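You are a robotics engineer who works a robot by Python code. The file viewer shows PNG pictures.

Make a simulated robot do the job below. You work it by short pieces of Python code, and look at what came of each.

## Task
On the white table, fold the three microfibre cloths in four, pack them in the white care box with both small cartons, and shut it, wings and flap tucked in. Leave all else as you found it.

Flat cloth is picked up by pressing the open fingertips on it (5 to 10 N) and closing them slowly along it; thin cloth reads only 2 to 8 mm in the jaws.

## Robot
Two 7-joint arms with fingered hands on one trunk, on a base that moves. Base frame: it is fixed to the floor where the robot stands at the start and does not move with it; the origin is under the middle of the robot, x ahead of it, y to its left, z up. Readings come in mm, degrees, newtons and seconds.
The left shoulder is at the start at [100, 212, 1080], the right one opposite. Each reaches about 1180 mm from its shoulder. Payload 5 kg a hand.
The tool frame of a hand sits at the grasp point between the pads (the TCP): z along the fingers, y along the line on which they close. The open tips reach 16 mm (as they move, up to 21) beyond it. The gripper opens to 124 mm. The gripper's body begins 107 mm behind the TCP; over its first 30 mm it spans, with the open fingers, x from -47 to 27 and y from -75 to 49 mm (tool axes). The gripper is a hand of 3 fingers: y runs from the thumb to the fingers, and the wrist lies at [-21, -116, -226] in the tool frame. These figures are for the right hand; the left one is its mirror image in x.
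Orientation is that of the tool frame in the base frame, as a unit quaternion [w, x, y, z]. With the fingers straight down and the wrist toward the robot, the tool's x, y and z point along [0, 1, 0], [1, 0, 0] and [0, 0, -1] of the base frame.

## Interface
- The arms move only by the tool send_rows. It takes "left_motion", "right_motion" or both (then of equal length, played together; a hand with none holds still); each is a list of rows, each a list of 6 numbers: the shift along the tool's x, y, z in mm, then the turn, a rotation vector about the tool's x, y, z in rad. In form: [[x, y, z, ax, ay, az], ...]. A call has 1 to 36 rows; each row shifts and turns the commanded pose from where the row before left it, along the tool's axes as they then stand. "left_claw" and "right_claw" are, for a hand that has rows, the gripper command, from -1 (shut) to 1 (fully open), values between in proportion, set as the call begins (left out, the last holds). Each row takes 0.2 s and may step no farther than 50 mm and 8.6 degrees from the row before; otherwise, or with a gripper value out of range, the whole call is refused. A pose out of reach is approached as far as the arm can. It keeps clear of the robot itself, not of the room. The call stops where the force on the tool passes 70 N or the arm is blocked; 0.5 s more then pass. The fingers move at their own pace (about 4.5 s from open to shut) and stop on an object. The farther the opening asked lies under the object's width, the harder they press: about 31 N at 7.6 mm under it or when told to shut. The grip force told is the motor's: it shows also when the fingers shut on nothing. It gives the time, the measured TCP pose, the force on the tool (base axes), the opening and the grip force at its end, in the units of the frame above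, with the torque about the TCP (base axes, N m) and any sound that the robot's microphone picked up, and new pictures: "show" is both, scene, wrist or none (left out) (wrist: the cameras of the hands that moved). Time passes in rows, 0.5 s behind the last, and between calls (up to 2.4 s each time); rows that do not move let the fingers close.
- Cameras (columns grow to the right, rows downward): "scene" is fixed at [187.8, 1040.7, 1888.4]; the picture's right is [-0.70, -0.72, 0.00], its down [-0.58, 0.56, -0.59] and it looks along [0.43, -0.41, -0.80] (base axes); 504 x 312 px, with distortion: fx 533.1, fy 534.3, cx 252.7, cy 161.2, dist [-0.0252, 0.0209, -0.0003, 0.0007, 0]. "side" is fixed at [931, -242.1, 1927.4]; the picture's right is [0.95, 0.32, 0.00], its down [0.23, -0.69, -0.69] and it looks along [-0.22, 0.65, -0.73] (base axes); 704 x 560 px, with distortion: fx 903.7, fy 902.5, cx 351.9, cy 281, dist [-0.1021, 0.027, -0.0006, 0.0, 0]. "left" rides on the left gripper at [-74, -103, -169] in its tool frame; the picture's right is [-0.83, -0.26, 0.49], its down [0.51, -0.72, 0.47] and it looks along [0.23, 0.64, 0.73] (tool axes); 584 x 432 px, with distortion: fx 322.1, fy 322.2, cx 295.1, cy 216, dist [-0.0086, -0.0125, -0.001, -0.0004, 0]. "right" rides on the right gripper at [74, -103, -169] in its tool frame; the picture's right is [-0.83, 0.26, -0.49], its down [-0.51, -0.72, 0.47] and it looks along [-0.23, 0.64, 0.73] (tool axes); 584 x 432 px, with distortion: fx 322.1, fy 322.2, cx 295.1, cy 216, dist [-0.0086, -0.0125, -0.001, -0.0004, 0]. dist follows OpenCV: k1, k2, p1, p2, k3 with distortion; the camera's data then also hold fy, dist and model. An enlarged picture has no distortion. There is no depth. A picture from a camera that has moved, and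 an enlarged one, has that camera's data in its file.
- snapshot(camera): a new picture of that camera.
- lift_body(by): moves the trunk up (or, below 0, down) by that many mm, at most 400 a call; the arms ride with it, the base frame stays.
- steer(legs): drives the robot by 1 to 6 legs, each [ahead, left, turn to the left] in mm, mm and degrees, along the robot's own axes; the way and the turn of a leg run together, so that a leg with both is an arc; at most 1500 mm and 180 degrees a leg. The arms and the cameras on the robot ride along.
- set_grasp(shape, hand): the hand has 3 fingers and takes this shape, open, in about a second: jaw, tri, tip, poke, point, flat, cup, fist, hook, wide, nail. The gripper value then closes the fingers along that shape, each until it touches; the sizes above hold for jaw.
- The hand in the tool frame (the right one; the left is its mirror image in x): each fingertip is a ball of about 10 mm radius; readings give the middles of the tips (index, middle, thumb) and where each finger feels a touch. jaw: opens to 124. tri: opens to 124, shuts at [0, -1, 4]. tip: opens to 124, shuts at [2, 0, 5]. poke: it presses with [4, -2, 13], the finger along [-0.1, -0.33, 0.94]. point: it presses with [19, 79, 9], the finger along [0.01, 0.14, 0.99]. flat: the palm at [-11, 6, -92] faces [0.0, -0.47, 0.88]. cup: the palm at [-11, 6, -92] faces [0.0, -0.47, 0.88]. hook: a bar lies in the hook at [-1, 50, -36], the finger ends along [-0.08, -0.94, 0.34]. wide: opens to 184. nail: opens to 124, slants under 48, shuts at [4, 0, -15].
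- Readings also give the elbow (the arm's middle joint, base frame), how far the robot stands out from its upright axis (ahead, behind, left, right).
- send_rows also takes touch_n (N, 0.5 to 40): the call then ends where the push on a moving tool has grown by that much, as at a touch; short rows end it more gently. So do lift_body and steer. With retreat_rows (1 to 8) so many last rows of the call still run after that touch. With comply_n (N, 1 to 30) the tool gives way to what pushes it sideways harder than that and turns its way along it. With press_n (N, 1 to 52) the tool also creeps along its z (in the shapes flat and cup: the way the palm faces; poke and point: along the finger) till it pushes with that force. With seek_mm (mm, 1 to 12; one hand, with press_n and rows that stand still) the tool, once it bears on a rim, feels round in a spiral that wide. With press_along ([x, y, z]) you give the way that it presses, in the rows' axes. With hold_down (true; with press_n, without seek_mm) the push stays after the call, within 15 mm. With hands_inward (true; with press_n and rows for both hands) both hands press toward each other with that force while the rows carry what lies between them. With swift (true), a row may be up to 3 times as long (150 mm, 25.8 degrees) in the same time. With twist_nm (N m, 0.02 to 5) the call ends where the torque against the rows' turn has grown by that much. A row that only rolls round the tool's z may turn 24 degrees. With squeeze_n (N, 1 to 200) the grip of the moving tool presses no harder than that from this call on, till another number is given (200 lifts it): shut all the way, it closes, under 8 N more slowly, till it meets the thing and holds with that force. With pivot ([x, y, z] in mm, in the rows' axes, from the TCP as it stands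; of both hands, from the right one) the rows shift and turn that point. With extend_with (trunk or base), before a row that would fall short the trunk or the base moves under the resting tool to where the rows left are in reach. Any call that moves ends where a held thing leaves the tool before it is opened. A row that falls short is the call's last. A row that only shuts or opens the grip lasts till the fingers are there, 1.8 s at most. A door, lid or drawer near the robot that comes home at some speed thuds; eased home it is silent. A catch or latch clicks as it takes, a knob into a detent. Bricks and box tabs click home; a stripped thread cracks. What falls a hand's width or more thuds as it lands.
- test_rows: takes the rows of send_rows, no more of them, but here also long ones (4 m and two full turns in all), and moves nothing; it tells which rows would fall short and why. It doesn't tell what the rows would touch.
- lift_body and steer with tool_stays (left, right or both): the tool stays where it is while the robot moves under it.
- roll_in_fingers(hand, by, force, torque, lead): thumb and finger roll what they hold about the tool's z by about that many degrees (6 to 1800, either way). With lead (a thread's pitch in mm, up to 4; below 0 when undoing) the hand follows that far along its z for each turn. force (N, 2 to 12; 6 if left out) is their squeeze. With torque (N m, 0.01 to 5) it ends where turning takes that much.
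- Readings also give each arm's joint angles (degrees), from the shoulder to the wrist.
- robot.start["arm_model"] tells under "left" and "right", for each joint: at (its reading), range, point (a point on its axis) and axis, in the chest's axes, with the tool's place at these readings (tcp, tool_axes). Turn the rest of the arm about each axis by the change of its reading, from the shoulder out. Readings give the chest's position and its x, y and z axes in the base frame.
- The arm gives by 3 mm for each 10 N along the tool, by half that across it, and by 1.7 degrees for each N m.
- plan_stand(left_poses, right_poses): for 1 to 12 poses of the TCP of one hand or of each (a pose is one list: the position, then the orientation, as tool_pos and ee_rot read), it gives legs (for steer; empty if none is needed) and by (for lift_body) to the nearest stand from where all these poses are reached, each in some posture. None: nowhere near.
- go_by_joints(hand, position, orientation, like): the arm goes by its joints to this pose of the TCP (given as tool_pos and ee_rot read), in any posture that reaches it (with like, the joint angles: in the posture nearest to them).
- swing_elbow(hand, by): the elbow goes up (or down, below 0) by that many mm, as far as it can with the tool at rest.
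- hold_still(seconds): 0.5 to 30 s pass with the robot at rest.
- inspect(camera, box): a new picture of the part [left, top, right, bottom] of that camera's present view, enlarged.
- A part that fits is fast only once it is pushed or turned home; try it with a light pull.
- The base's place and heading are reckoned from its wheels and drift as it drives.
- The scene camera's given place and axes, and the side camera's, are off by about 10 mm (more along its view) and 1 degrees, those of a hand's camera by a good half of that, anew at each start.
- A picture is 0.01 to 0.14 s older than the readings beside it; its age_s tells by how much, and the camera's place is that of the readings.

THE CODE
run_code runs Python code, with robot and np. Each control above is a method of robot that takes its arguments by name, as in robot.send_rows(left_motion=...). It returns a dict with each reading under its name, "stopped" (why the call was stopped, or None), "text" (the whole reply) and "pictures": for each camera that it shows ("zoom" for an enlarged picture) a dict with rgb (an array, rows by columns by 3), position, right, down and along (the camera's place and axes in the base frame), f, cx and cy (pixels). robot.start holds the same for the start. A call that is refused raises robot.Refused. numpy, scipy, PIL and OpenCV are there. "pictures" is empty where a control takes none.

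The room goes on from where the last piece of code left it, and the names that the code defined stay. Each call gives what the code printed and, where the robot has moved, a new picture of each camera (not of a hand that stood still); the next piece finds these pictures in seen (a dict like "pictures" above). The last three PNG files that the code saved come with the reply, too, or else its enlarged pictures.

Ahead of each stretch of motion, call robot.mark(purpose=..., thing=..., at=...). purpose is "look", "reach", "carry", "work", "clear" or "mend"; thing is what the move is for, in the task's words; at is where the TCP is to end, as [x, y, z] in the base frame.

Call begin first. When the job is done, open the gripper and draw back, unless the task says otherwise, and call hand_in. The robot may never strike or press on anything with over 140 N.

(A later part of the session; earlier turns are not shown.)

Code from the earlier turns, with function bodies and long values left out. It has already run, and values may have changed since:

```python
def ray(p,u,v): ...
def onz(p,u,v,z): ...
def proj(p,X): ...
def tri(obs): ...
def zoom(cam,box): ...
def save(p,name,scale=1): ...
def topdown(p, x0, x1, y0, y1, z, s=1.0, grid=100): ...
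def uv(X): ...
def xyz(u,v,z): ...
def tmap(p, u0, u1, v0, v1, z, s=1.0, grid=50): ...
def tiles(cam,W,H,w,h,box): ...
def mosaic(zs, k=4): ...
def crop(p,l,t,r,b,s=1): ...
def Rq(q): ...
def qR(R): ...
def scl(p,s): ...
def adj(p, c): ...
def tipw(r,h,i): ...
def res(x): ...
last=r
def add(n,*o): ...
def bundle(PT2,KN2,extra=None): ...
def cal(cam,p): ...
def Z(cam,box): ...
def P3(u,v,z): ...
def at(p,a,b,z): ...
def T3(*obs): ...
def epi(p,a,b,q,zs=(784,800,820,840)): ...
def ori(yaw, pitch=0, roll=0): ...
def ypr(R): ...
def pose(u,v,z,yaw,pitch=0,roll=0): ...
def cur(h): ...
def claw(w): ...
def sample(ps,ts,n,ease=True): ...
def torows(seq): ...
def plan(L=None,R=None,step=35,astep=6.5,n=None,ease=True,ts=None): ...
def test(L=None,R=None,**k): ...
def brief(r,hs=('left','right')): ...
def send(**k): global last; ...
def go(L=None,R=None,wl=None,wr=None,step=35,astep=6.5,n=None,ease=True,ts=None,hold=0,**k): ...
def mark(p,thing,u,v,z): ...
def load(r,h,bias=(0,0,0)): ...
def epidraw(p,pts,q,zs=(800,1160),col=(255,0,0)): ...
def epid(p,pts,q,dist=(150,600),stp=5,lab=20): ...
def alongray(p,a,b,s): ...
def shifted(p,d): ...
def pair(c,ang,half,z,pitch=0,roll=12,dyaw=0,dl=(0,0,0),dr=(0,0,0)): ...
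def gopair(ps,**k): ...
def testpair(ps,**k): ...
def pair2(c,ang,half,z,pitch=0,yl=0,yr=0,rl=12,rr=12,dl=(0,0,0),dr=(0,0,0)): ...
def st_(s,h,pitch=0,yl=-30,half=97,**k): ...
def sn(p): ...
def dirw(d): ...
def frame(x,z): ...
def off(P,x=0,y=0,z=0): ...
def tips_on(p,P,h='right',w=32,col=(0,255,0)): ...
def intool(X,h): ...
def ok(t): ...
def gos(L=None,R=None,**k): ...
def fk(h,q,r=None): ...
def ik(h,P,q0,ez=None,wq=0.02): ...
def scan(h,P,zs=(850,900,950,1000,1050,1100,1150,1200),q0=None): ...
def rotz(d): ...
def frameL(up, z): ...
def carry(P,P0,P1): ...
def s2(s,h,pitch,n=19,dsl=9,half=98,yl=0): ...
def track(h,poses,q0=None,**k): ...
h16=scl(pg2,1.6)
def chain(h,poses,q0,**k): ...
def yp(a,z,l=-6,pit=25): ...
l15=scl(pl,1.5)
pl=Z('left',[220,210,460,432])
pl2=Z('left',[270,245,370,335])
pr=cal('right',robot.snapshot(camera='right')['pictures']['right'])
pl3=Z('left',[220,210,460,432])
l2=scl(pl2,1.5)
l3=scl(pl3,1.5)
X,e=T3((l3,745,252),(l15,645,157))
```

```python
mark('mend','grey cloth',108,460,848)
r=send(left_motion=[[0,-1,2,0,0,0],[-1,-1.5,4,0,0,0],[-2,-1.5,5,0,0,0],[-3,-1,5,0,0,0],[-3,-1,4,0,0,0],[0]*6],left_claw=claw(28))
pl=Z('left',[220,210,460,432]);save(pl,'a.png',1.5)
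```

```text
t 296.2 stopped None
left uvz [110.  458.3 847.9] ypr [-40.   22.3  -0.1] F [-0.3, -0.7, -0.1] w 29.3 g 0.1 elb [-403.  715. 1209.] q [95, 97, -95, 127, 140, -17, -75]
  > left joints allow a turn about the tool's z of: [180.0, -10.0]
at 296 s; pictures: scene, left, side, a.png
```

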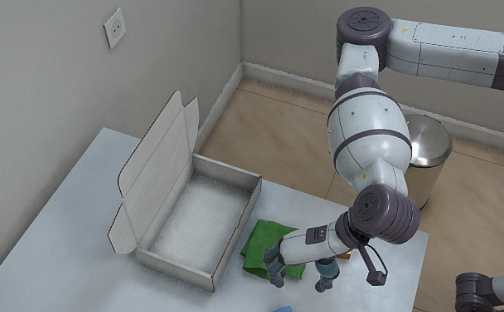

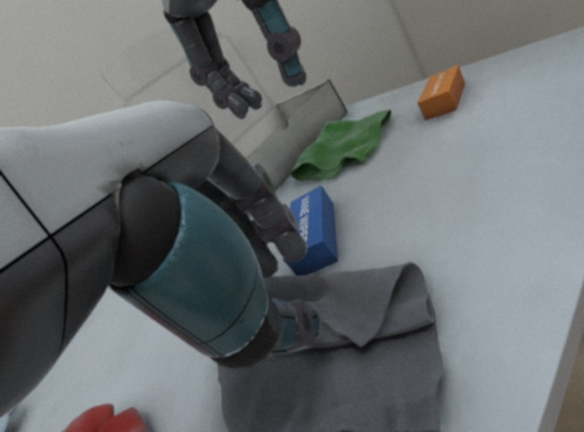

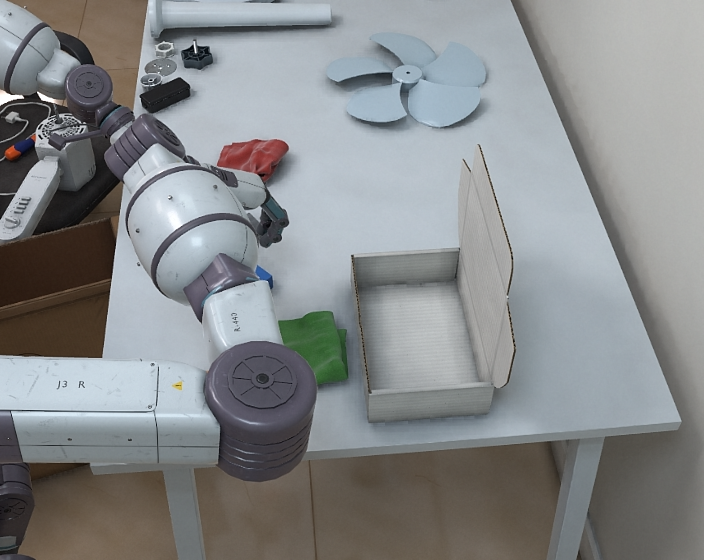

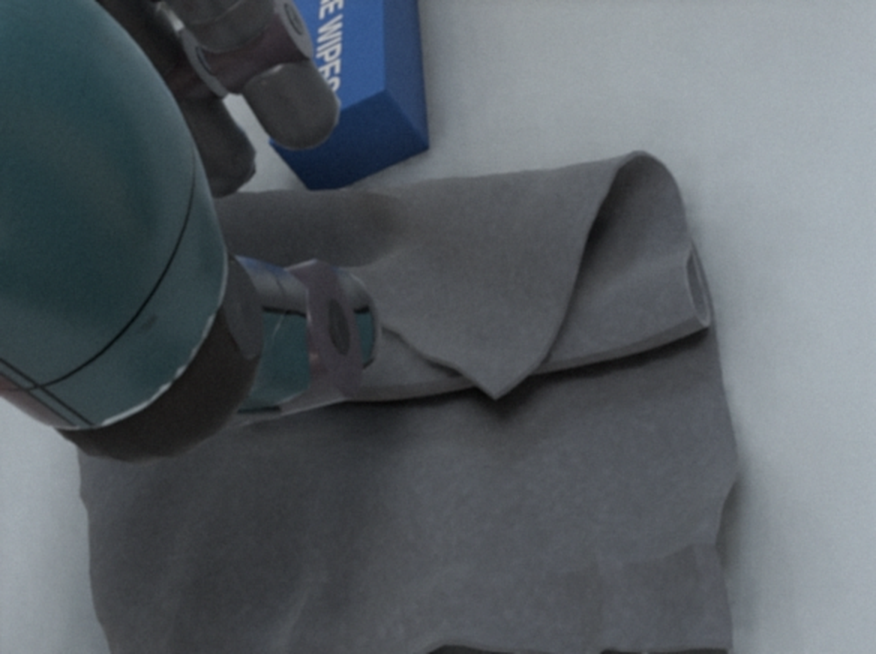

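```python
l15=scl(pl,1.5)
for nm,(a,b) in {'apex end':(635,155),'apex mid':(480,178),'apex far':(300,193),'tip':(496,398),'lower tube':(708,322),'wall base':(690,240)}.items():
    print(nm,[at(l15,a,b,z).round(0).tolist() for z in (785,795,805,815)])
print(T3((h16,610,101),(l3,680,228)),T3((h16,610,101),(l15,637,152)),T3((h16,747,265),(l15,708,325)))
```

```text
apex end [[92.0, 384.0, 785.0], [84.0, 391.0, 795.0], [76.0, 397.0, 805.0], [68.0, 404.0, 815.0]]
apex mid [[135.0, 402.0, 785.0], [124.0, 407.0, 795.0], [113.0, 413.0, 805.0], [103.0, 419.0, 815.0]]
apex far [[201.0, 424.0, 785.0], [187.0, 429.0, 795.0], [173.0, 433.0, 805.0], [158.0, 438.0, 815.0]]
tip [[90.0, 456.0, 785.0], [82.0, 459.0, 795.0], [74.0, 462.0, 805.0], [66.0, 464.0, 815.0]]
lower tube [[54.0, 422.0, 785.0], [48.0, 427.0, 795.0], [42.0, 431.0, 805.0], [36.0, 436.0, 815.0]]
wall base [[67.0, 404.0, 785.0], [60.0, 410.0, 795.0], [53.0, 415.0, 805.0], [47.0, 421.0, 815.0]]
(array([ 70. , 414.7, 812.5]), [0.4, 0.4]) (array([146.9, 339.8, 714.5]), [4.5, 4.5]) (array([ 46.3, 428.3, 797.1]), [0.3, 0.3])
at 296 s; pictures: none, as the robot has not moved
```

```python
mark('mend','grey cloth',92,414,805)
Lp=[pose(95,420,848,-68,8,0),pose(92,414,805,-71,5,0)]
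r=gos(L=Lp,step=14,astep=5,wl=42,hold=1)
pl=Z('left',[220,190,460,412]);save(pl,'a.png',1.5)
```

```text
13 rows: every row is in reach
left fingertips at the last pose, as now bent (base frame): [[271.0, 687.0, 802.0], [289.0, 704.0, 802.0], [244.0, 729.0, 799.0]]
t 299.2 stopped None
left uvz [ 92.  414.6 804.8] ypr [-71.1   4.8  -0.3] F [0.0, -0.5, 0.1] w 41.5 g 0.1 elb [-308.  728. 1167.] q [92, 84, -86, 123, 113, -45, -62]
  > left joints allow a turn about the tool's z of: [130.0, -80.0]
at 299 s; pictures: scene, left, side, a.png
```

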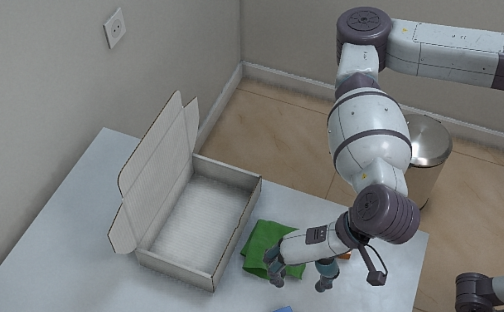

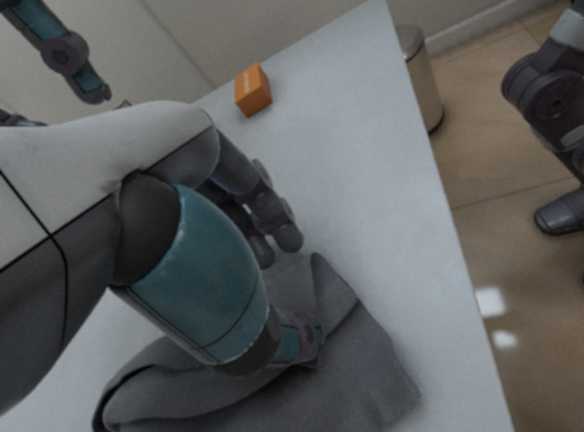

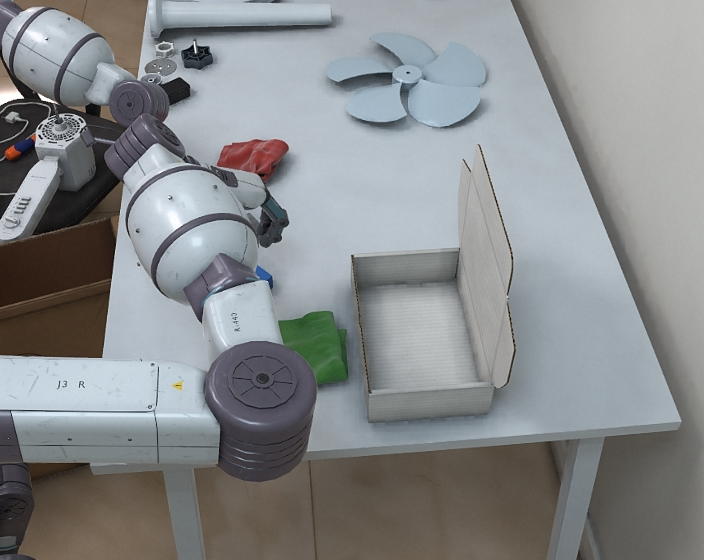

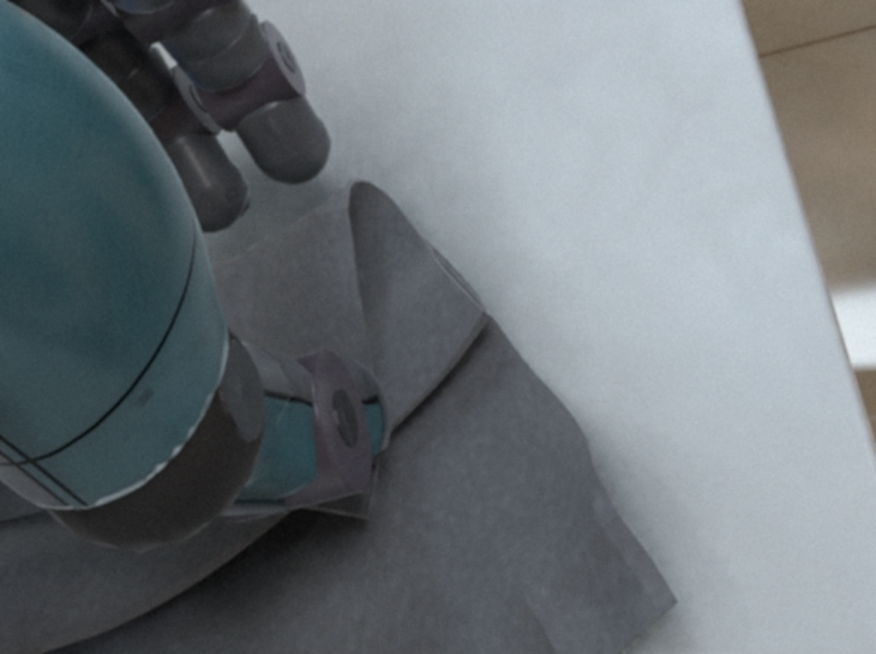

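```python
l15b=scl(pl,1.5)
for nm,(a,b) in {'apex':((637,152),(360,181)),'tube':((708,325),(487,316)),'tip':((496,398),(367,518))}.items():
    X,e=T3((l15,*a),(l15b,*b));print(nm,X,e,intool(X,'left'))
```

```text
apex [ 72.9 399.2 808.5] [0.4, 0.4] [-23.1   8.6  -2.8]
tube [ 56.5 421.2 780.8] [0.5, 0.5] [-31.3 -19.7  22.6]
tip [ 65.8 466.  815.1] [1.5, 1.5] [ -8.2 -56.  -15.1]
at 299 s; pictures: none, as the robot has not moved
```

```python
r=send(left_motion=[[0,2,2.5,0,0,0],[0,2,2.5,0,0,0]]+[[0]*6]*6,left_claw=-1)
pl=Z('left',[220,190,460,412]);save(pl,'a.png',1.5)
```

```text
t 301.4 stopped None
left uvz [ 93.6 410.9 800.4] ypr [-71.1   4.8  -0.3] F [-0.1, -0.4, 0.4] w 0.0 g 10.6 elb [-304.  727. 1164.] q [92, 84, -87, 123, 112, -44, -62]
  > left_mean force: [-0.07, -0.38, 0.14]
  > right_mean force: [0.33, -0.2, 0.18]
  > left joints allow a turn about the tool's z of: [130.0, -30.0]
at 301 s; pictures: scene, left, side, a.png
```

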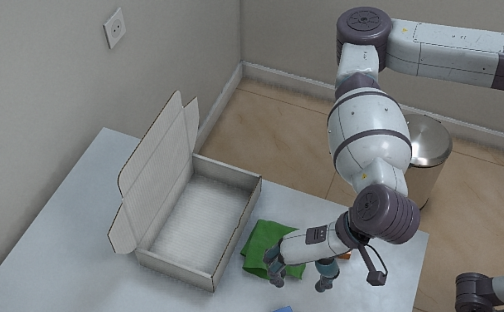

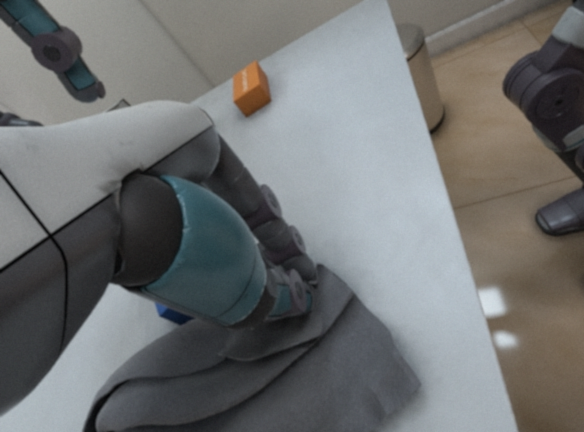

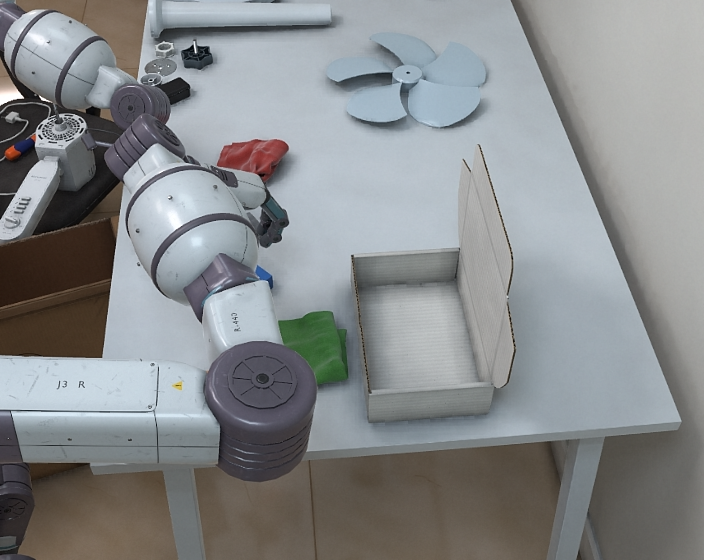

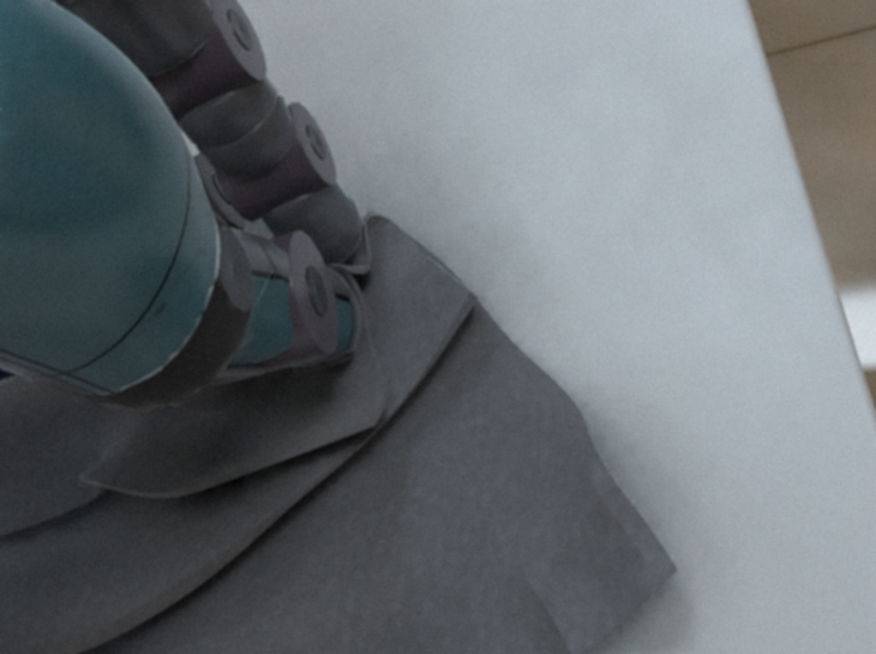

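```python
pl2=Z('left',[270,240,370,330]);save(pl2,'b.png',1.5)
r=gos(L=[pose(94,413,850,-71,4,0)],step=10)
pl=Z('left',[220,190,460,412]);save(pl,'a.png',1.5)
print(r['left_fingertips'])
```

```text
7 rows: every row is in reach
left fingertips at the last pose, as now bent (base frame): [[262.0, 697.0, 844.0], [277.0, 717.0, 844.0], [256.0, 716.0, 844.0]]
t 303.4 stopped None
left uvz [ 94.  412.2 849.9] ypr [-71.1   3.9   0.2] F [-0.1, -0.6, 0.2] w 0.0 g 31.1 elb [-316.  728. 1177.] q [95, 86, -83, 126, 112, -49, -58]
  > left joints allow a turn about the tool's z of: [140.0, -70.0]
[[-7.8, 5.7, 5.1], [15.4, 2.5, 5.8], [1.2, -8.2, 5.1]]
at 303 s; pictures: scene, left, side, b.png, a.png
```

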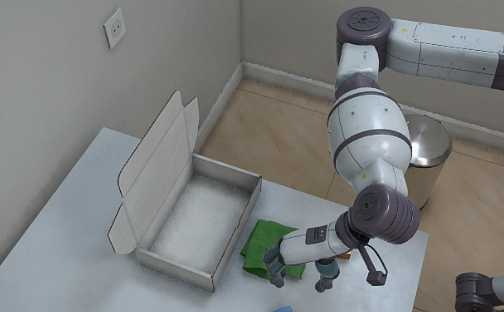

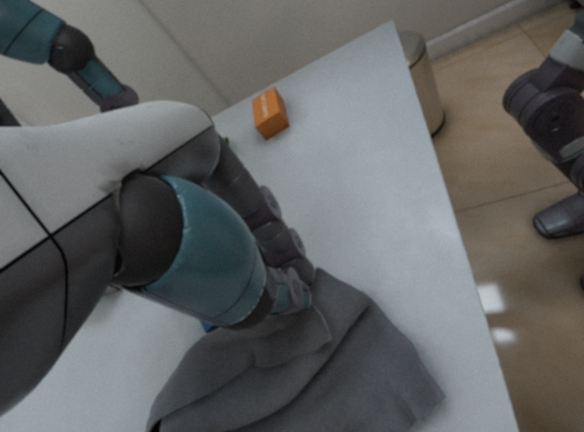

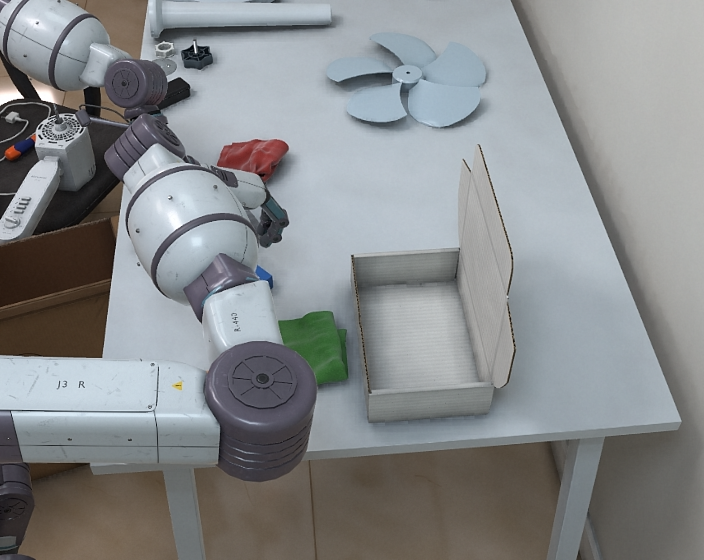

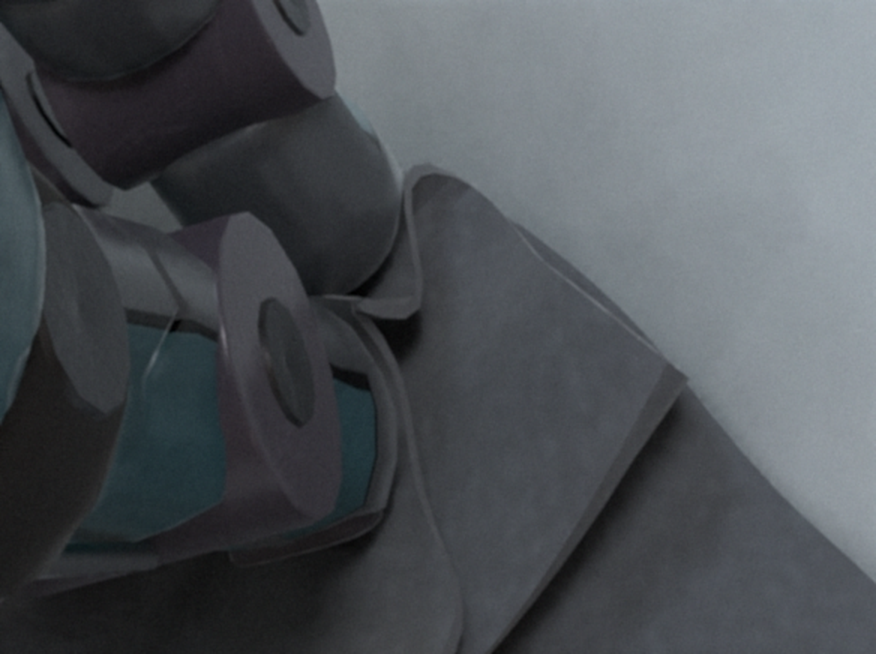

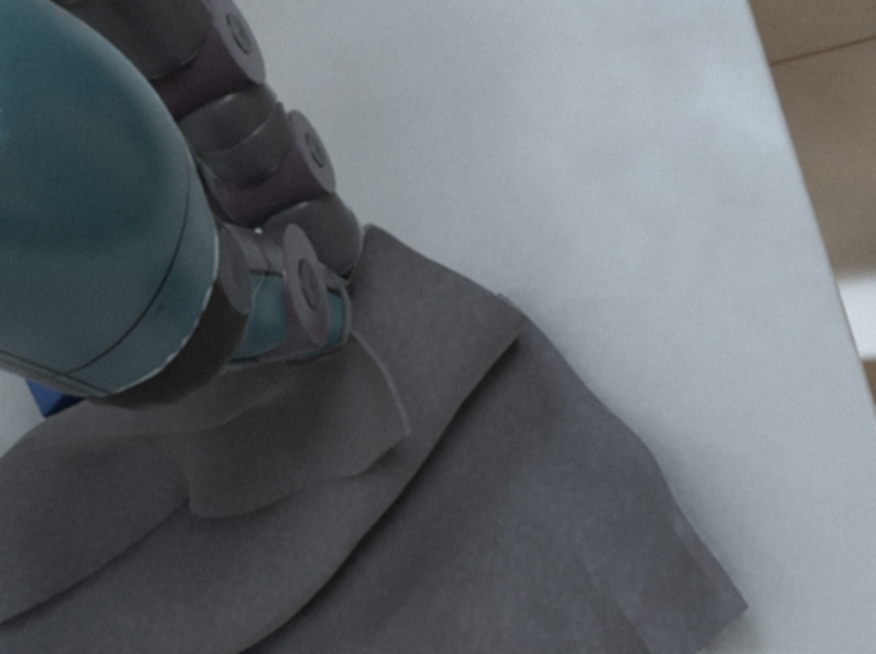

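```python
mark('carry','grey cloth',345,490,1135)
Lp=[pose(125,470,960,-62,2,0),pose(230,515,1090,-40,0,0),pose(345,490,1137,-22,0,0)]
Rp=[pose(262,262,960,5,0,25),pose(290,238,990,0,0,45),pose(300,230,1000,-5,0,56)]
r=gos(Lp,Rp,step=24,astep=5,wr=32,hold=4)
ps=Z('side',[215,60,405,230]); save(ps,'a.png')
pl=Z('left',[220,190,584,432]); save(pl,'b.png',1.5)
pr=Z('right',[0,100,280,380]); save(pr,'c.png',1.5)
```

```text
24 rows: every row is in reach
left fingertips at the last pose, as now bent (base frame): [[466.0, 876.0, 1131.0], [463.0, 899.0, 1130.0], [452.0, 885.0, 1132.0]]
right fingertips at the last pose, as now bent (base frame): [[559.0, 647.0, 1004.0], [564.0, 635.0, 985.0], [486.0, 616.0, 998.0]]
t 309.0 stopped None
left uvz [ 345.6  491.7 1136.2] ypr [-22.   -0.3  -0.3] F [-0.3, -0.4, 0.1] w 0.0 g 31.5 elb [-145.  707. 1222.] q [121, 65, -72, 102, 92, -72, 4]
right uvz [299.5 229.9 999.8] ypr [-5.1 -0.1 55.9] F [0.8, 0.1, 0.9] w 30.7 g 0.0 elb [ 177. -395. 1032.] q [91, 43, -73, 132, 19, -64, 129]
  > left_mean force: [-0.32, -0.23, -0.08]
  > right_mean force: [0.88, 0.04, 0.96]
  > left joints allow a turn about the tool's z of: [160.0, -180.0]
  > right joints allow a turn about the tool's z of: [80.0, -360.0]
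at 311 s; pictures: scene, right, left, side, a.png, b.png, c.png
```

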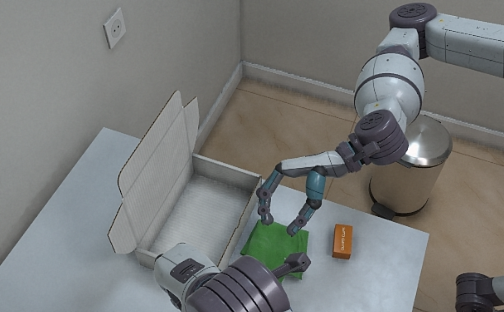

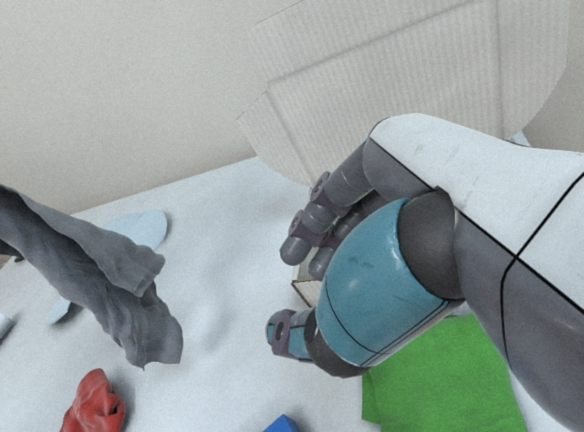

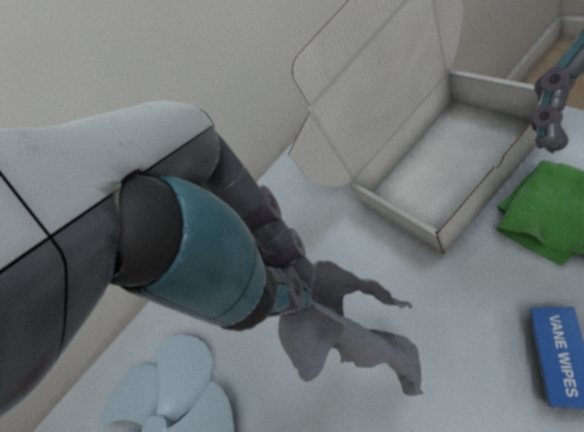

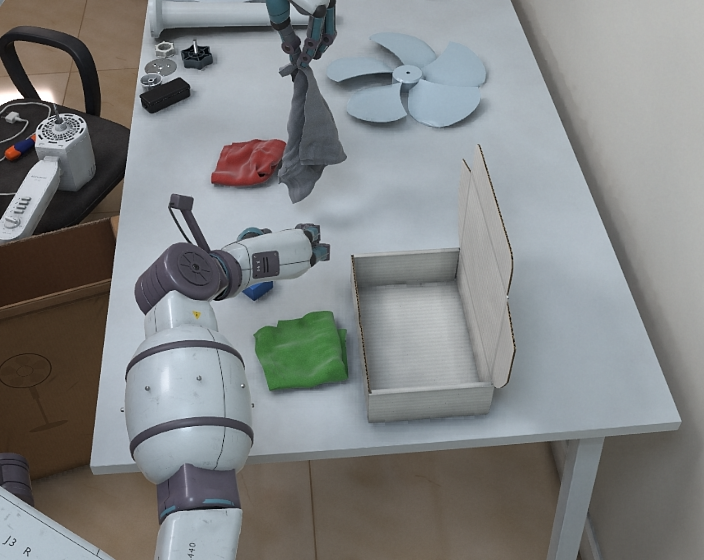

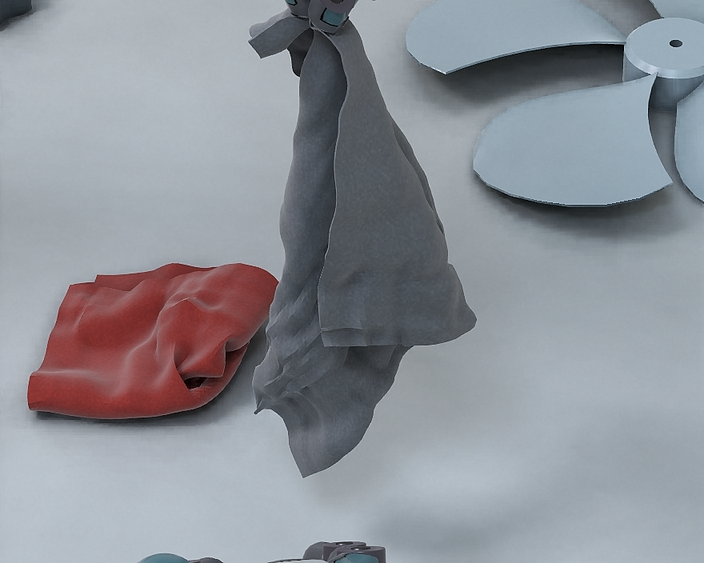

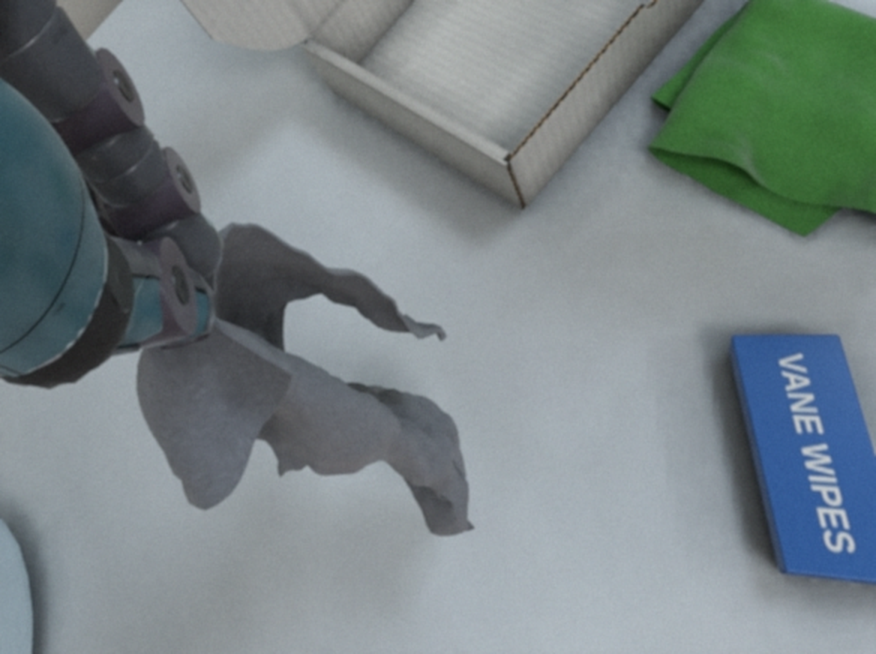

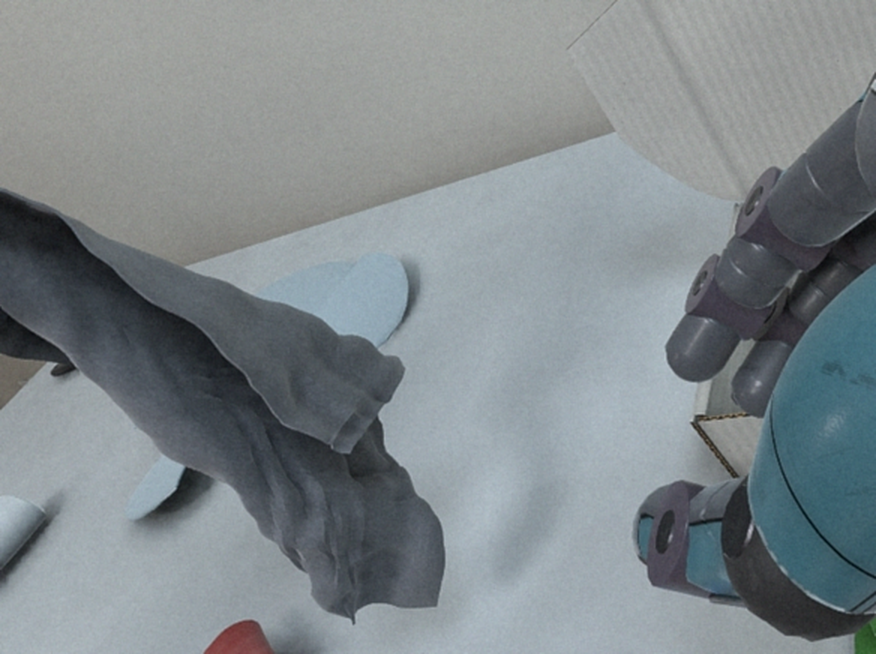

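```python
l15=scl(pl,1.5);r15=scl(pr,1.5)
print('corner',T3((ps,324,346),(l15,443,337),(r15,349,453)))
print('low far',T3((ps,475,318),(r15,402,362)),T3((ps,475,318),(l15,230,226)))
print('low mid',T3((ps,440,344),(r15,385,402)))
print('bottom',T3((ps,303,477),(r15,436,605)),'other',T3((ps,255,412),(l15,473,527),(r15,353,624)))
save(epid(ps,[(319,290),(335,190),(346,85),(380,346)],r15,(1000,1350),5,50),'a.png')
```

```text
corner (array([338.3, 445.5, 957.3]), [0.8, 1.6, 0.9])
low far (array([418.9, 490.4, 929.6]), [3.3, 3.3]) (array([430.8, 466.3, 970.2]), [20.3, 20.3])
low mid (array([399.1, 495.5, 916.7]), [2.7, 2.7])
bottom (array([323.6, 507.5, 813.8]), [0.0, 0.0]) other (array([297.7, 503.2, 867. ]), [2.0, 2.4, 4.4])
at 311 s; pictures: a.png
```

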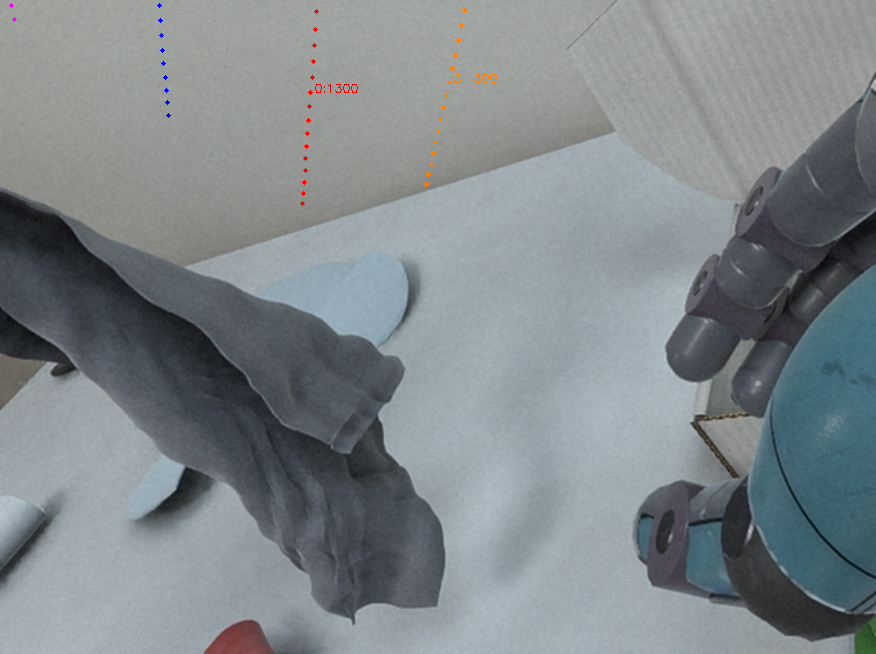

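```python
save(epid(ps,[(319,290),(335,190),(380,346),(440,344),(475,318)],r15,(1380,1600),5,25),'a.png')
save(epid(ps,[(319,290),(335,190),(380,346),(440,344),(475,318)],l15,(1380,1600),5,25),'b.png')
```

```text
at 311 s; pictures: a.png, b.png
```

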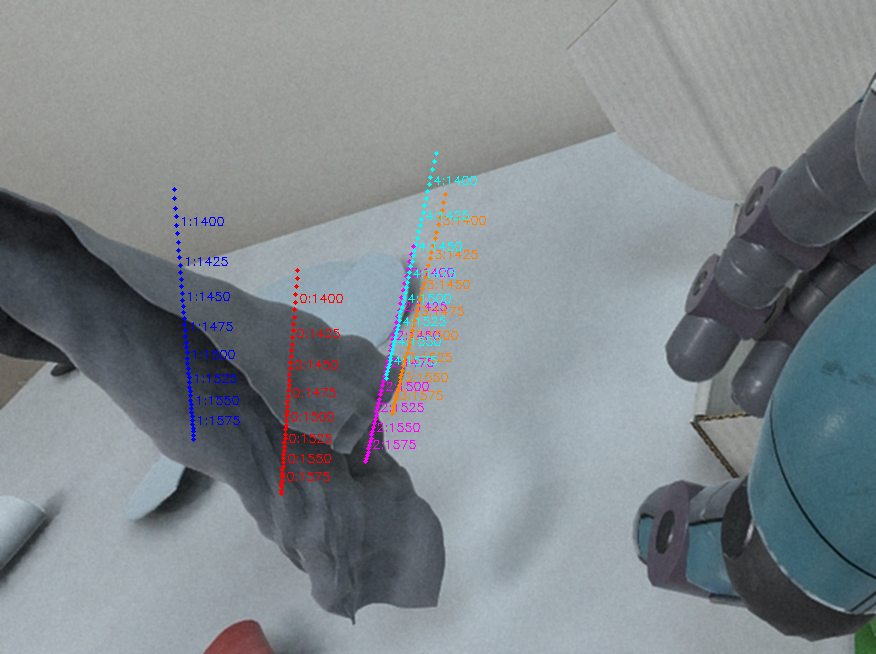

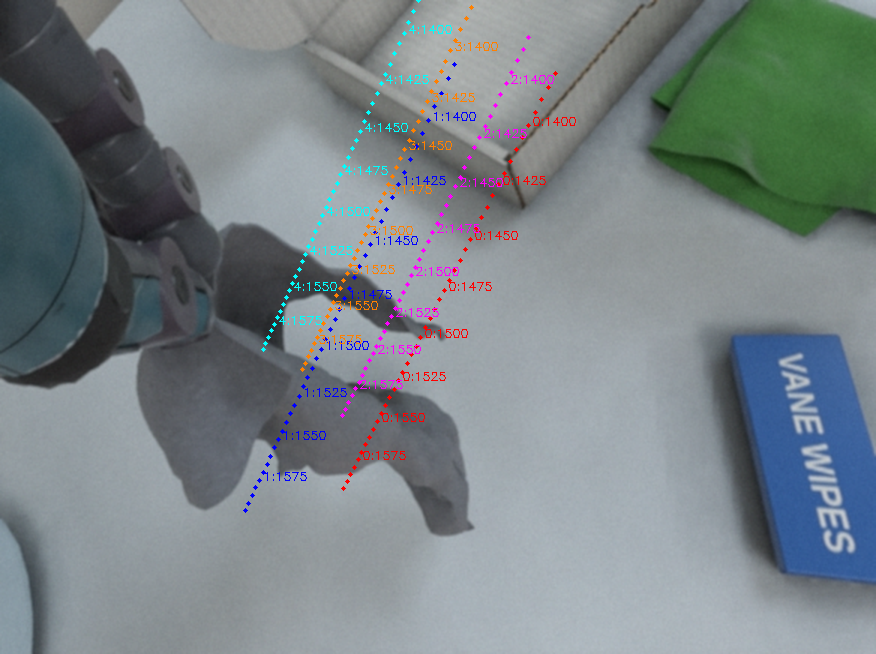

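```python
for nm,(a,b,s) in {'side1':(319,290,1500),'side2':(335,190,1468),'low1':(380,346,1527),'low2':(440,344,1546),'low3':(475,318,1553)}.items(): print(nm,alongray(ps,a,b,s))
```

```text
side1 [336.5 452.9 987.5]
side2 [ 346.7  456.7 1045.3]
low1 [366.2 454.6 947.9]
low2 [397.9 467.8 936.2]
low3 [417.2 480.2 942.1]
at 311 s; pictures: none, as the robot has not moved
```

```python
Rg=frame((0.08,0.14,0.99),(0.9,0.33,-0.3));Cn=(xyz(338,445.5,957),Rg)
P0=cur('left');P1=(xyz(345,490,1137),rotz(60)@P0[1])
Cn1=carry(Cn,P0,P1);G=off(Cn1,23,0,15);PG=off(G,0,0,-65)
print(uv(G[0]),ypr(G[1]),uv(PG[0]),ypr(P1[1]))
track('right',[PG,G],step=50,astep=8)
mark('reach','grey cloth',*uv(G[0]))
r=gos([P1],[PG],astep=4.5,step=20,wr=32,hold=6)
ps=Z('side',[235,70,405,230]); save(tips_on(ps,G),'a.png')
pl=Z('left',[240,210,560,432]); save(tips_on(pl,G),'b.png',1.5)
pr=Z('right',[100,150,380,400]); save(tips_on(pr,G),'c.png',1.5)
```

```text
[381.7 478.3 978.6] [-8.1  5.8 82.8] [371.8 414.5 986.8] [38.  -0.3 -0.3]
[306. 245. 999.] [90, 41, -73, 131, 17, -63, 130] 0.0 [ 179. -383. 1022.]
[323. 285. 998.] [86, 36, -72, 126, 9, -59, 133] 0.0 [ 181. -349.  991.]
[341. 330. 994.] [83, 31, -71, 120, 0, -54, 137] 0.0 [ 177. -309.  957.]
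[358. 375. 991.] [79, 25, -69, 113, -10, -48, 141] 0.0 [ 167. -264.  922.]
[373. 420. 986.] [75, 18, -67, 105, -19, -42, 146] 0.0 [ 152. -215.  892.]
[380. 463. 981.] [76, 13, -67, 99, -21, -42, 146] 0.0 [ 154. -173.  890.]
[382. 478. 979.] [77, 11, -67, 97, -21, -41, 147] 0.0 [ 154. -157.  890.]
18 rows: every row is in reach
left fingertips at the last pose, as now bent (base frame): [[470.0, 883.0, 1132.0], [449.0, 893.0, 1131.0], [456.0, 876.0, 1133.0]]
right fingertips at the last pose, as now bent (base frame): [[538.0, 836.0, 999.0], [542.0, 835.0, 975.0], [490.0, 821.0, 985.0]]
t 315.7 stopped None
left uvz [ 344.9  490.3 1136.9] ypr [37.9 -0.1 -0.4] F [-0.2, -0.2, -0.2] w 0.0 g 30.4 elb [-104.  691. 1243.] q [127, 60, -79, 111, 63, -95, 73]
right uvz [372.3 414.2 988.2] ypr [-8.   5.9 83.2] F [0.7, 0.2, 1.9] w 30.7 g 0.1 elb [ 151. -221.  889.] q [75, 19, -66, 106, -20, -42, 146]
  > left_mean force: [-0.13, -0.2, -0.23]
  > right_mean force: [0.73, 0.23, 1.82]
  > left joints allow a turn about the tool's z of: [220.0, -120.0]
  > right joints allow a turn about the tool's z of: [130.0, -40.0]
at 316 s; pictures: scene, right, left, side, a.png, b.png, c.png
```

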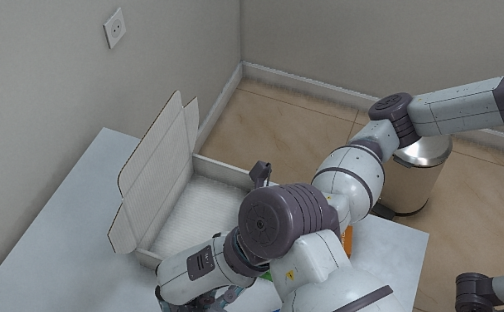

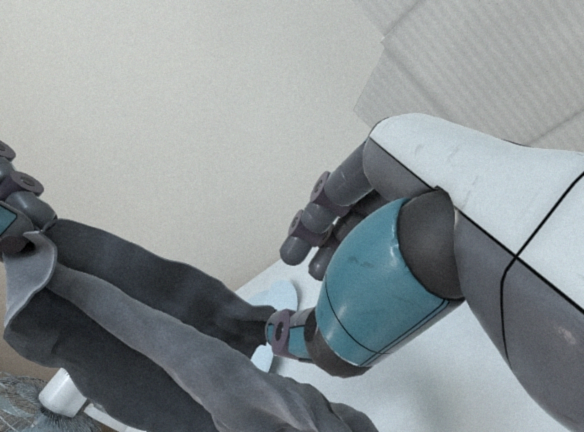

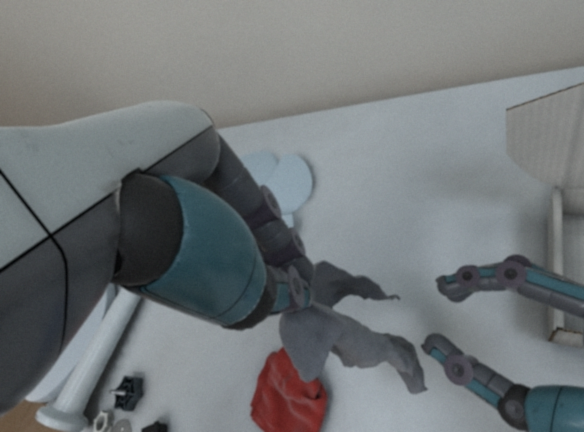

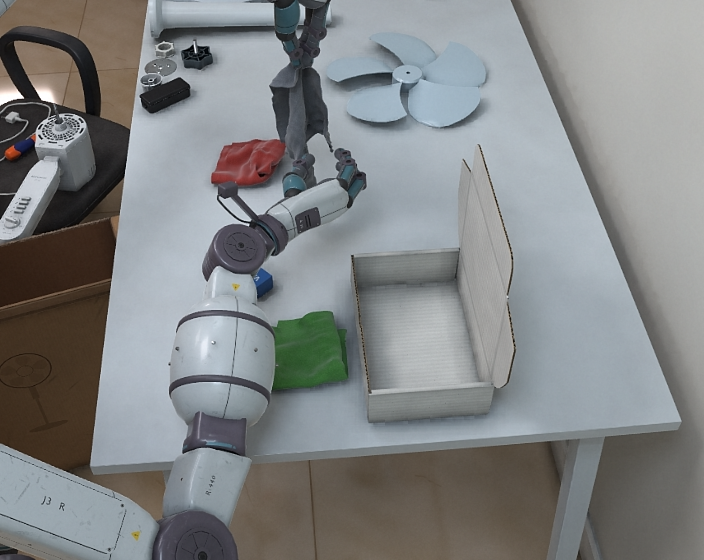

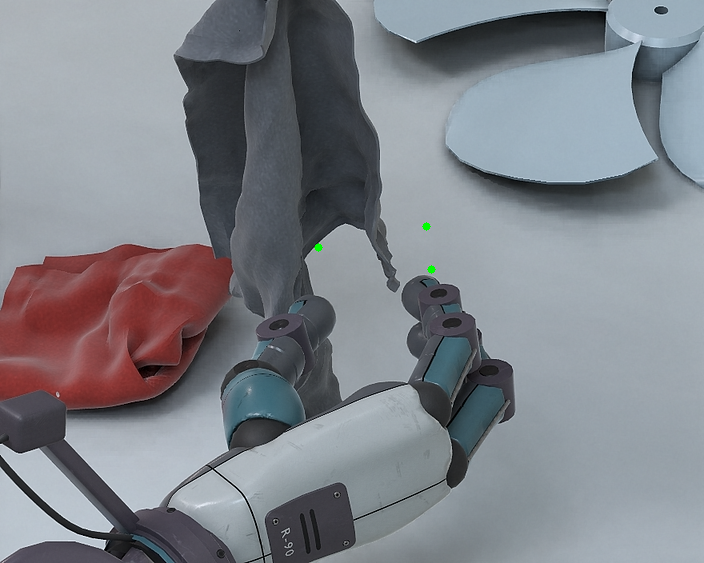

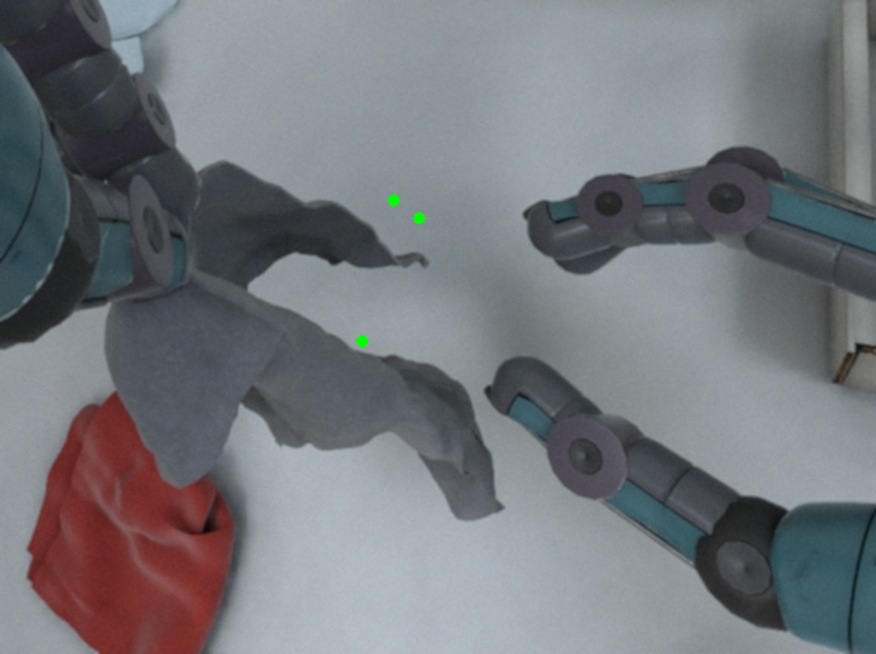

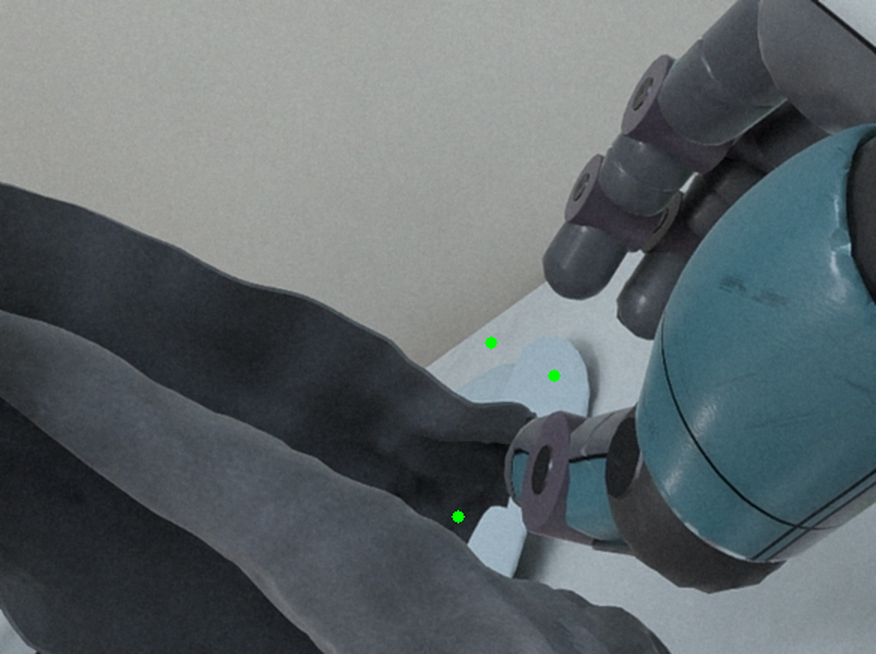

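```python
l15=scl(pl,1.5);r15=scl(pr,1.5)
X,e=T3((ps,393,291),(l15,427,264),(r15,535,414));cX=intool(X,'right');print(X,e,cX)
X,e=T3((ps,381,225),(r15,440,375));print(X,e,intool(X,'right'))
X,e=T3((ps,379,150),(r15,310,298));print(X,e,intool(X,'right'))
print(T3((ps,313,315),(l15,522,385))[0],uv(tipw(last,'right',2)))
```

```text
[390.  469.8 966.1] [5.3, 1.5, 4.6] [-16.    7.4  59.8]
[ 383.6  472.6 1000. ] [2.7, 2.7] [18.5  4.3 57.6]
[ 382.5  474.4 1042.6] [3.6, 3.6] [60.8  7.3 54.1]
[351.8 428.6 981.2] [346.5 421.8 985. ]
at 316 s; pictures: none, as the robot has not moved
```

```python
c=cur('right')
r=gos(R=[off(c,5,3,25),off(c,6,3,70)],step=13,hold=1)
ps=Z('side',[235,70,405,230]); save(ps,'a.png')
pl=Z('left',[280,230,520,412]); save(pl,'b.png',1.5)
pr=Z('right',[150,180,370,380]); save(pr,'c.png',1.5)
```

```text
8 rows: every row is in reach
right fingertips at the last pose, as now bent (base frame): [[522.0, 905.0, 997.0], [526.0, 903.0, 973.0], [473.0, 889.0, 983.0]]
t 317.6 stopped None
right uvz [385.  483.5 986.2] ypr [-8.   5.9 83.2] F [1.0, 0.5, 1.7] w 30.7 g 0.0 elb [ 158. -152.  892.] q [78, 11, -67, 97, -21, -41, 147]
  > right joints allow a turn about the tool's z of: [130.0, -40.0]
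at 319 s; pictures: scene, right, side, a.png, b.png, c.png
```

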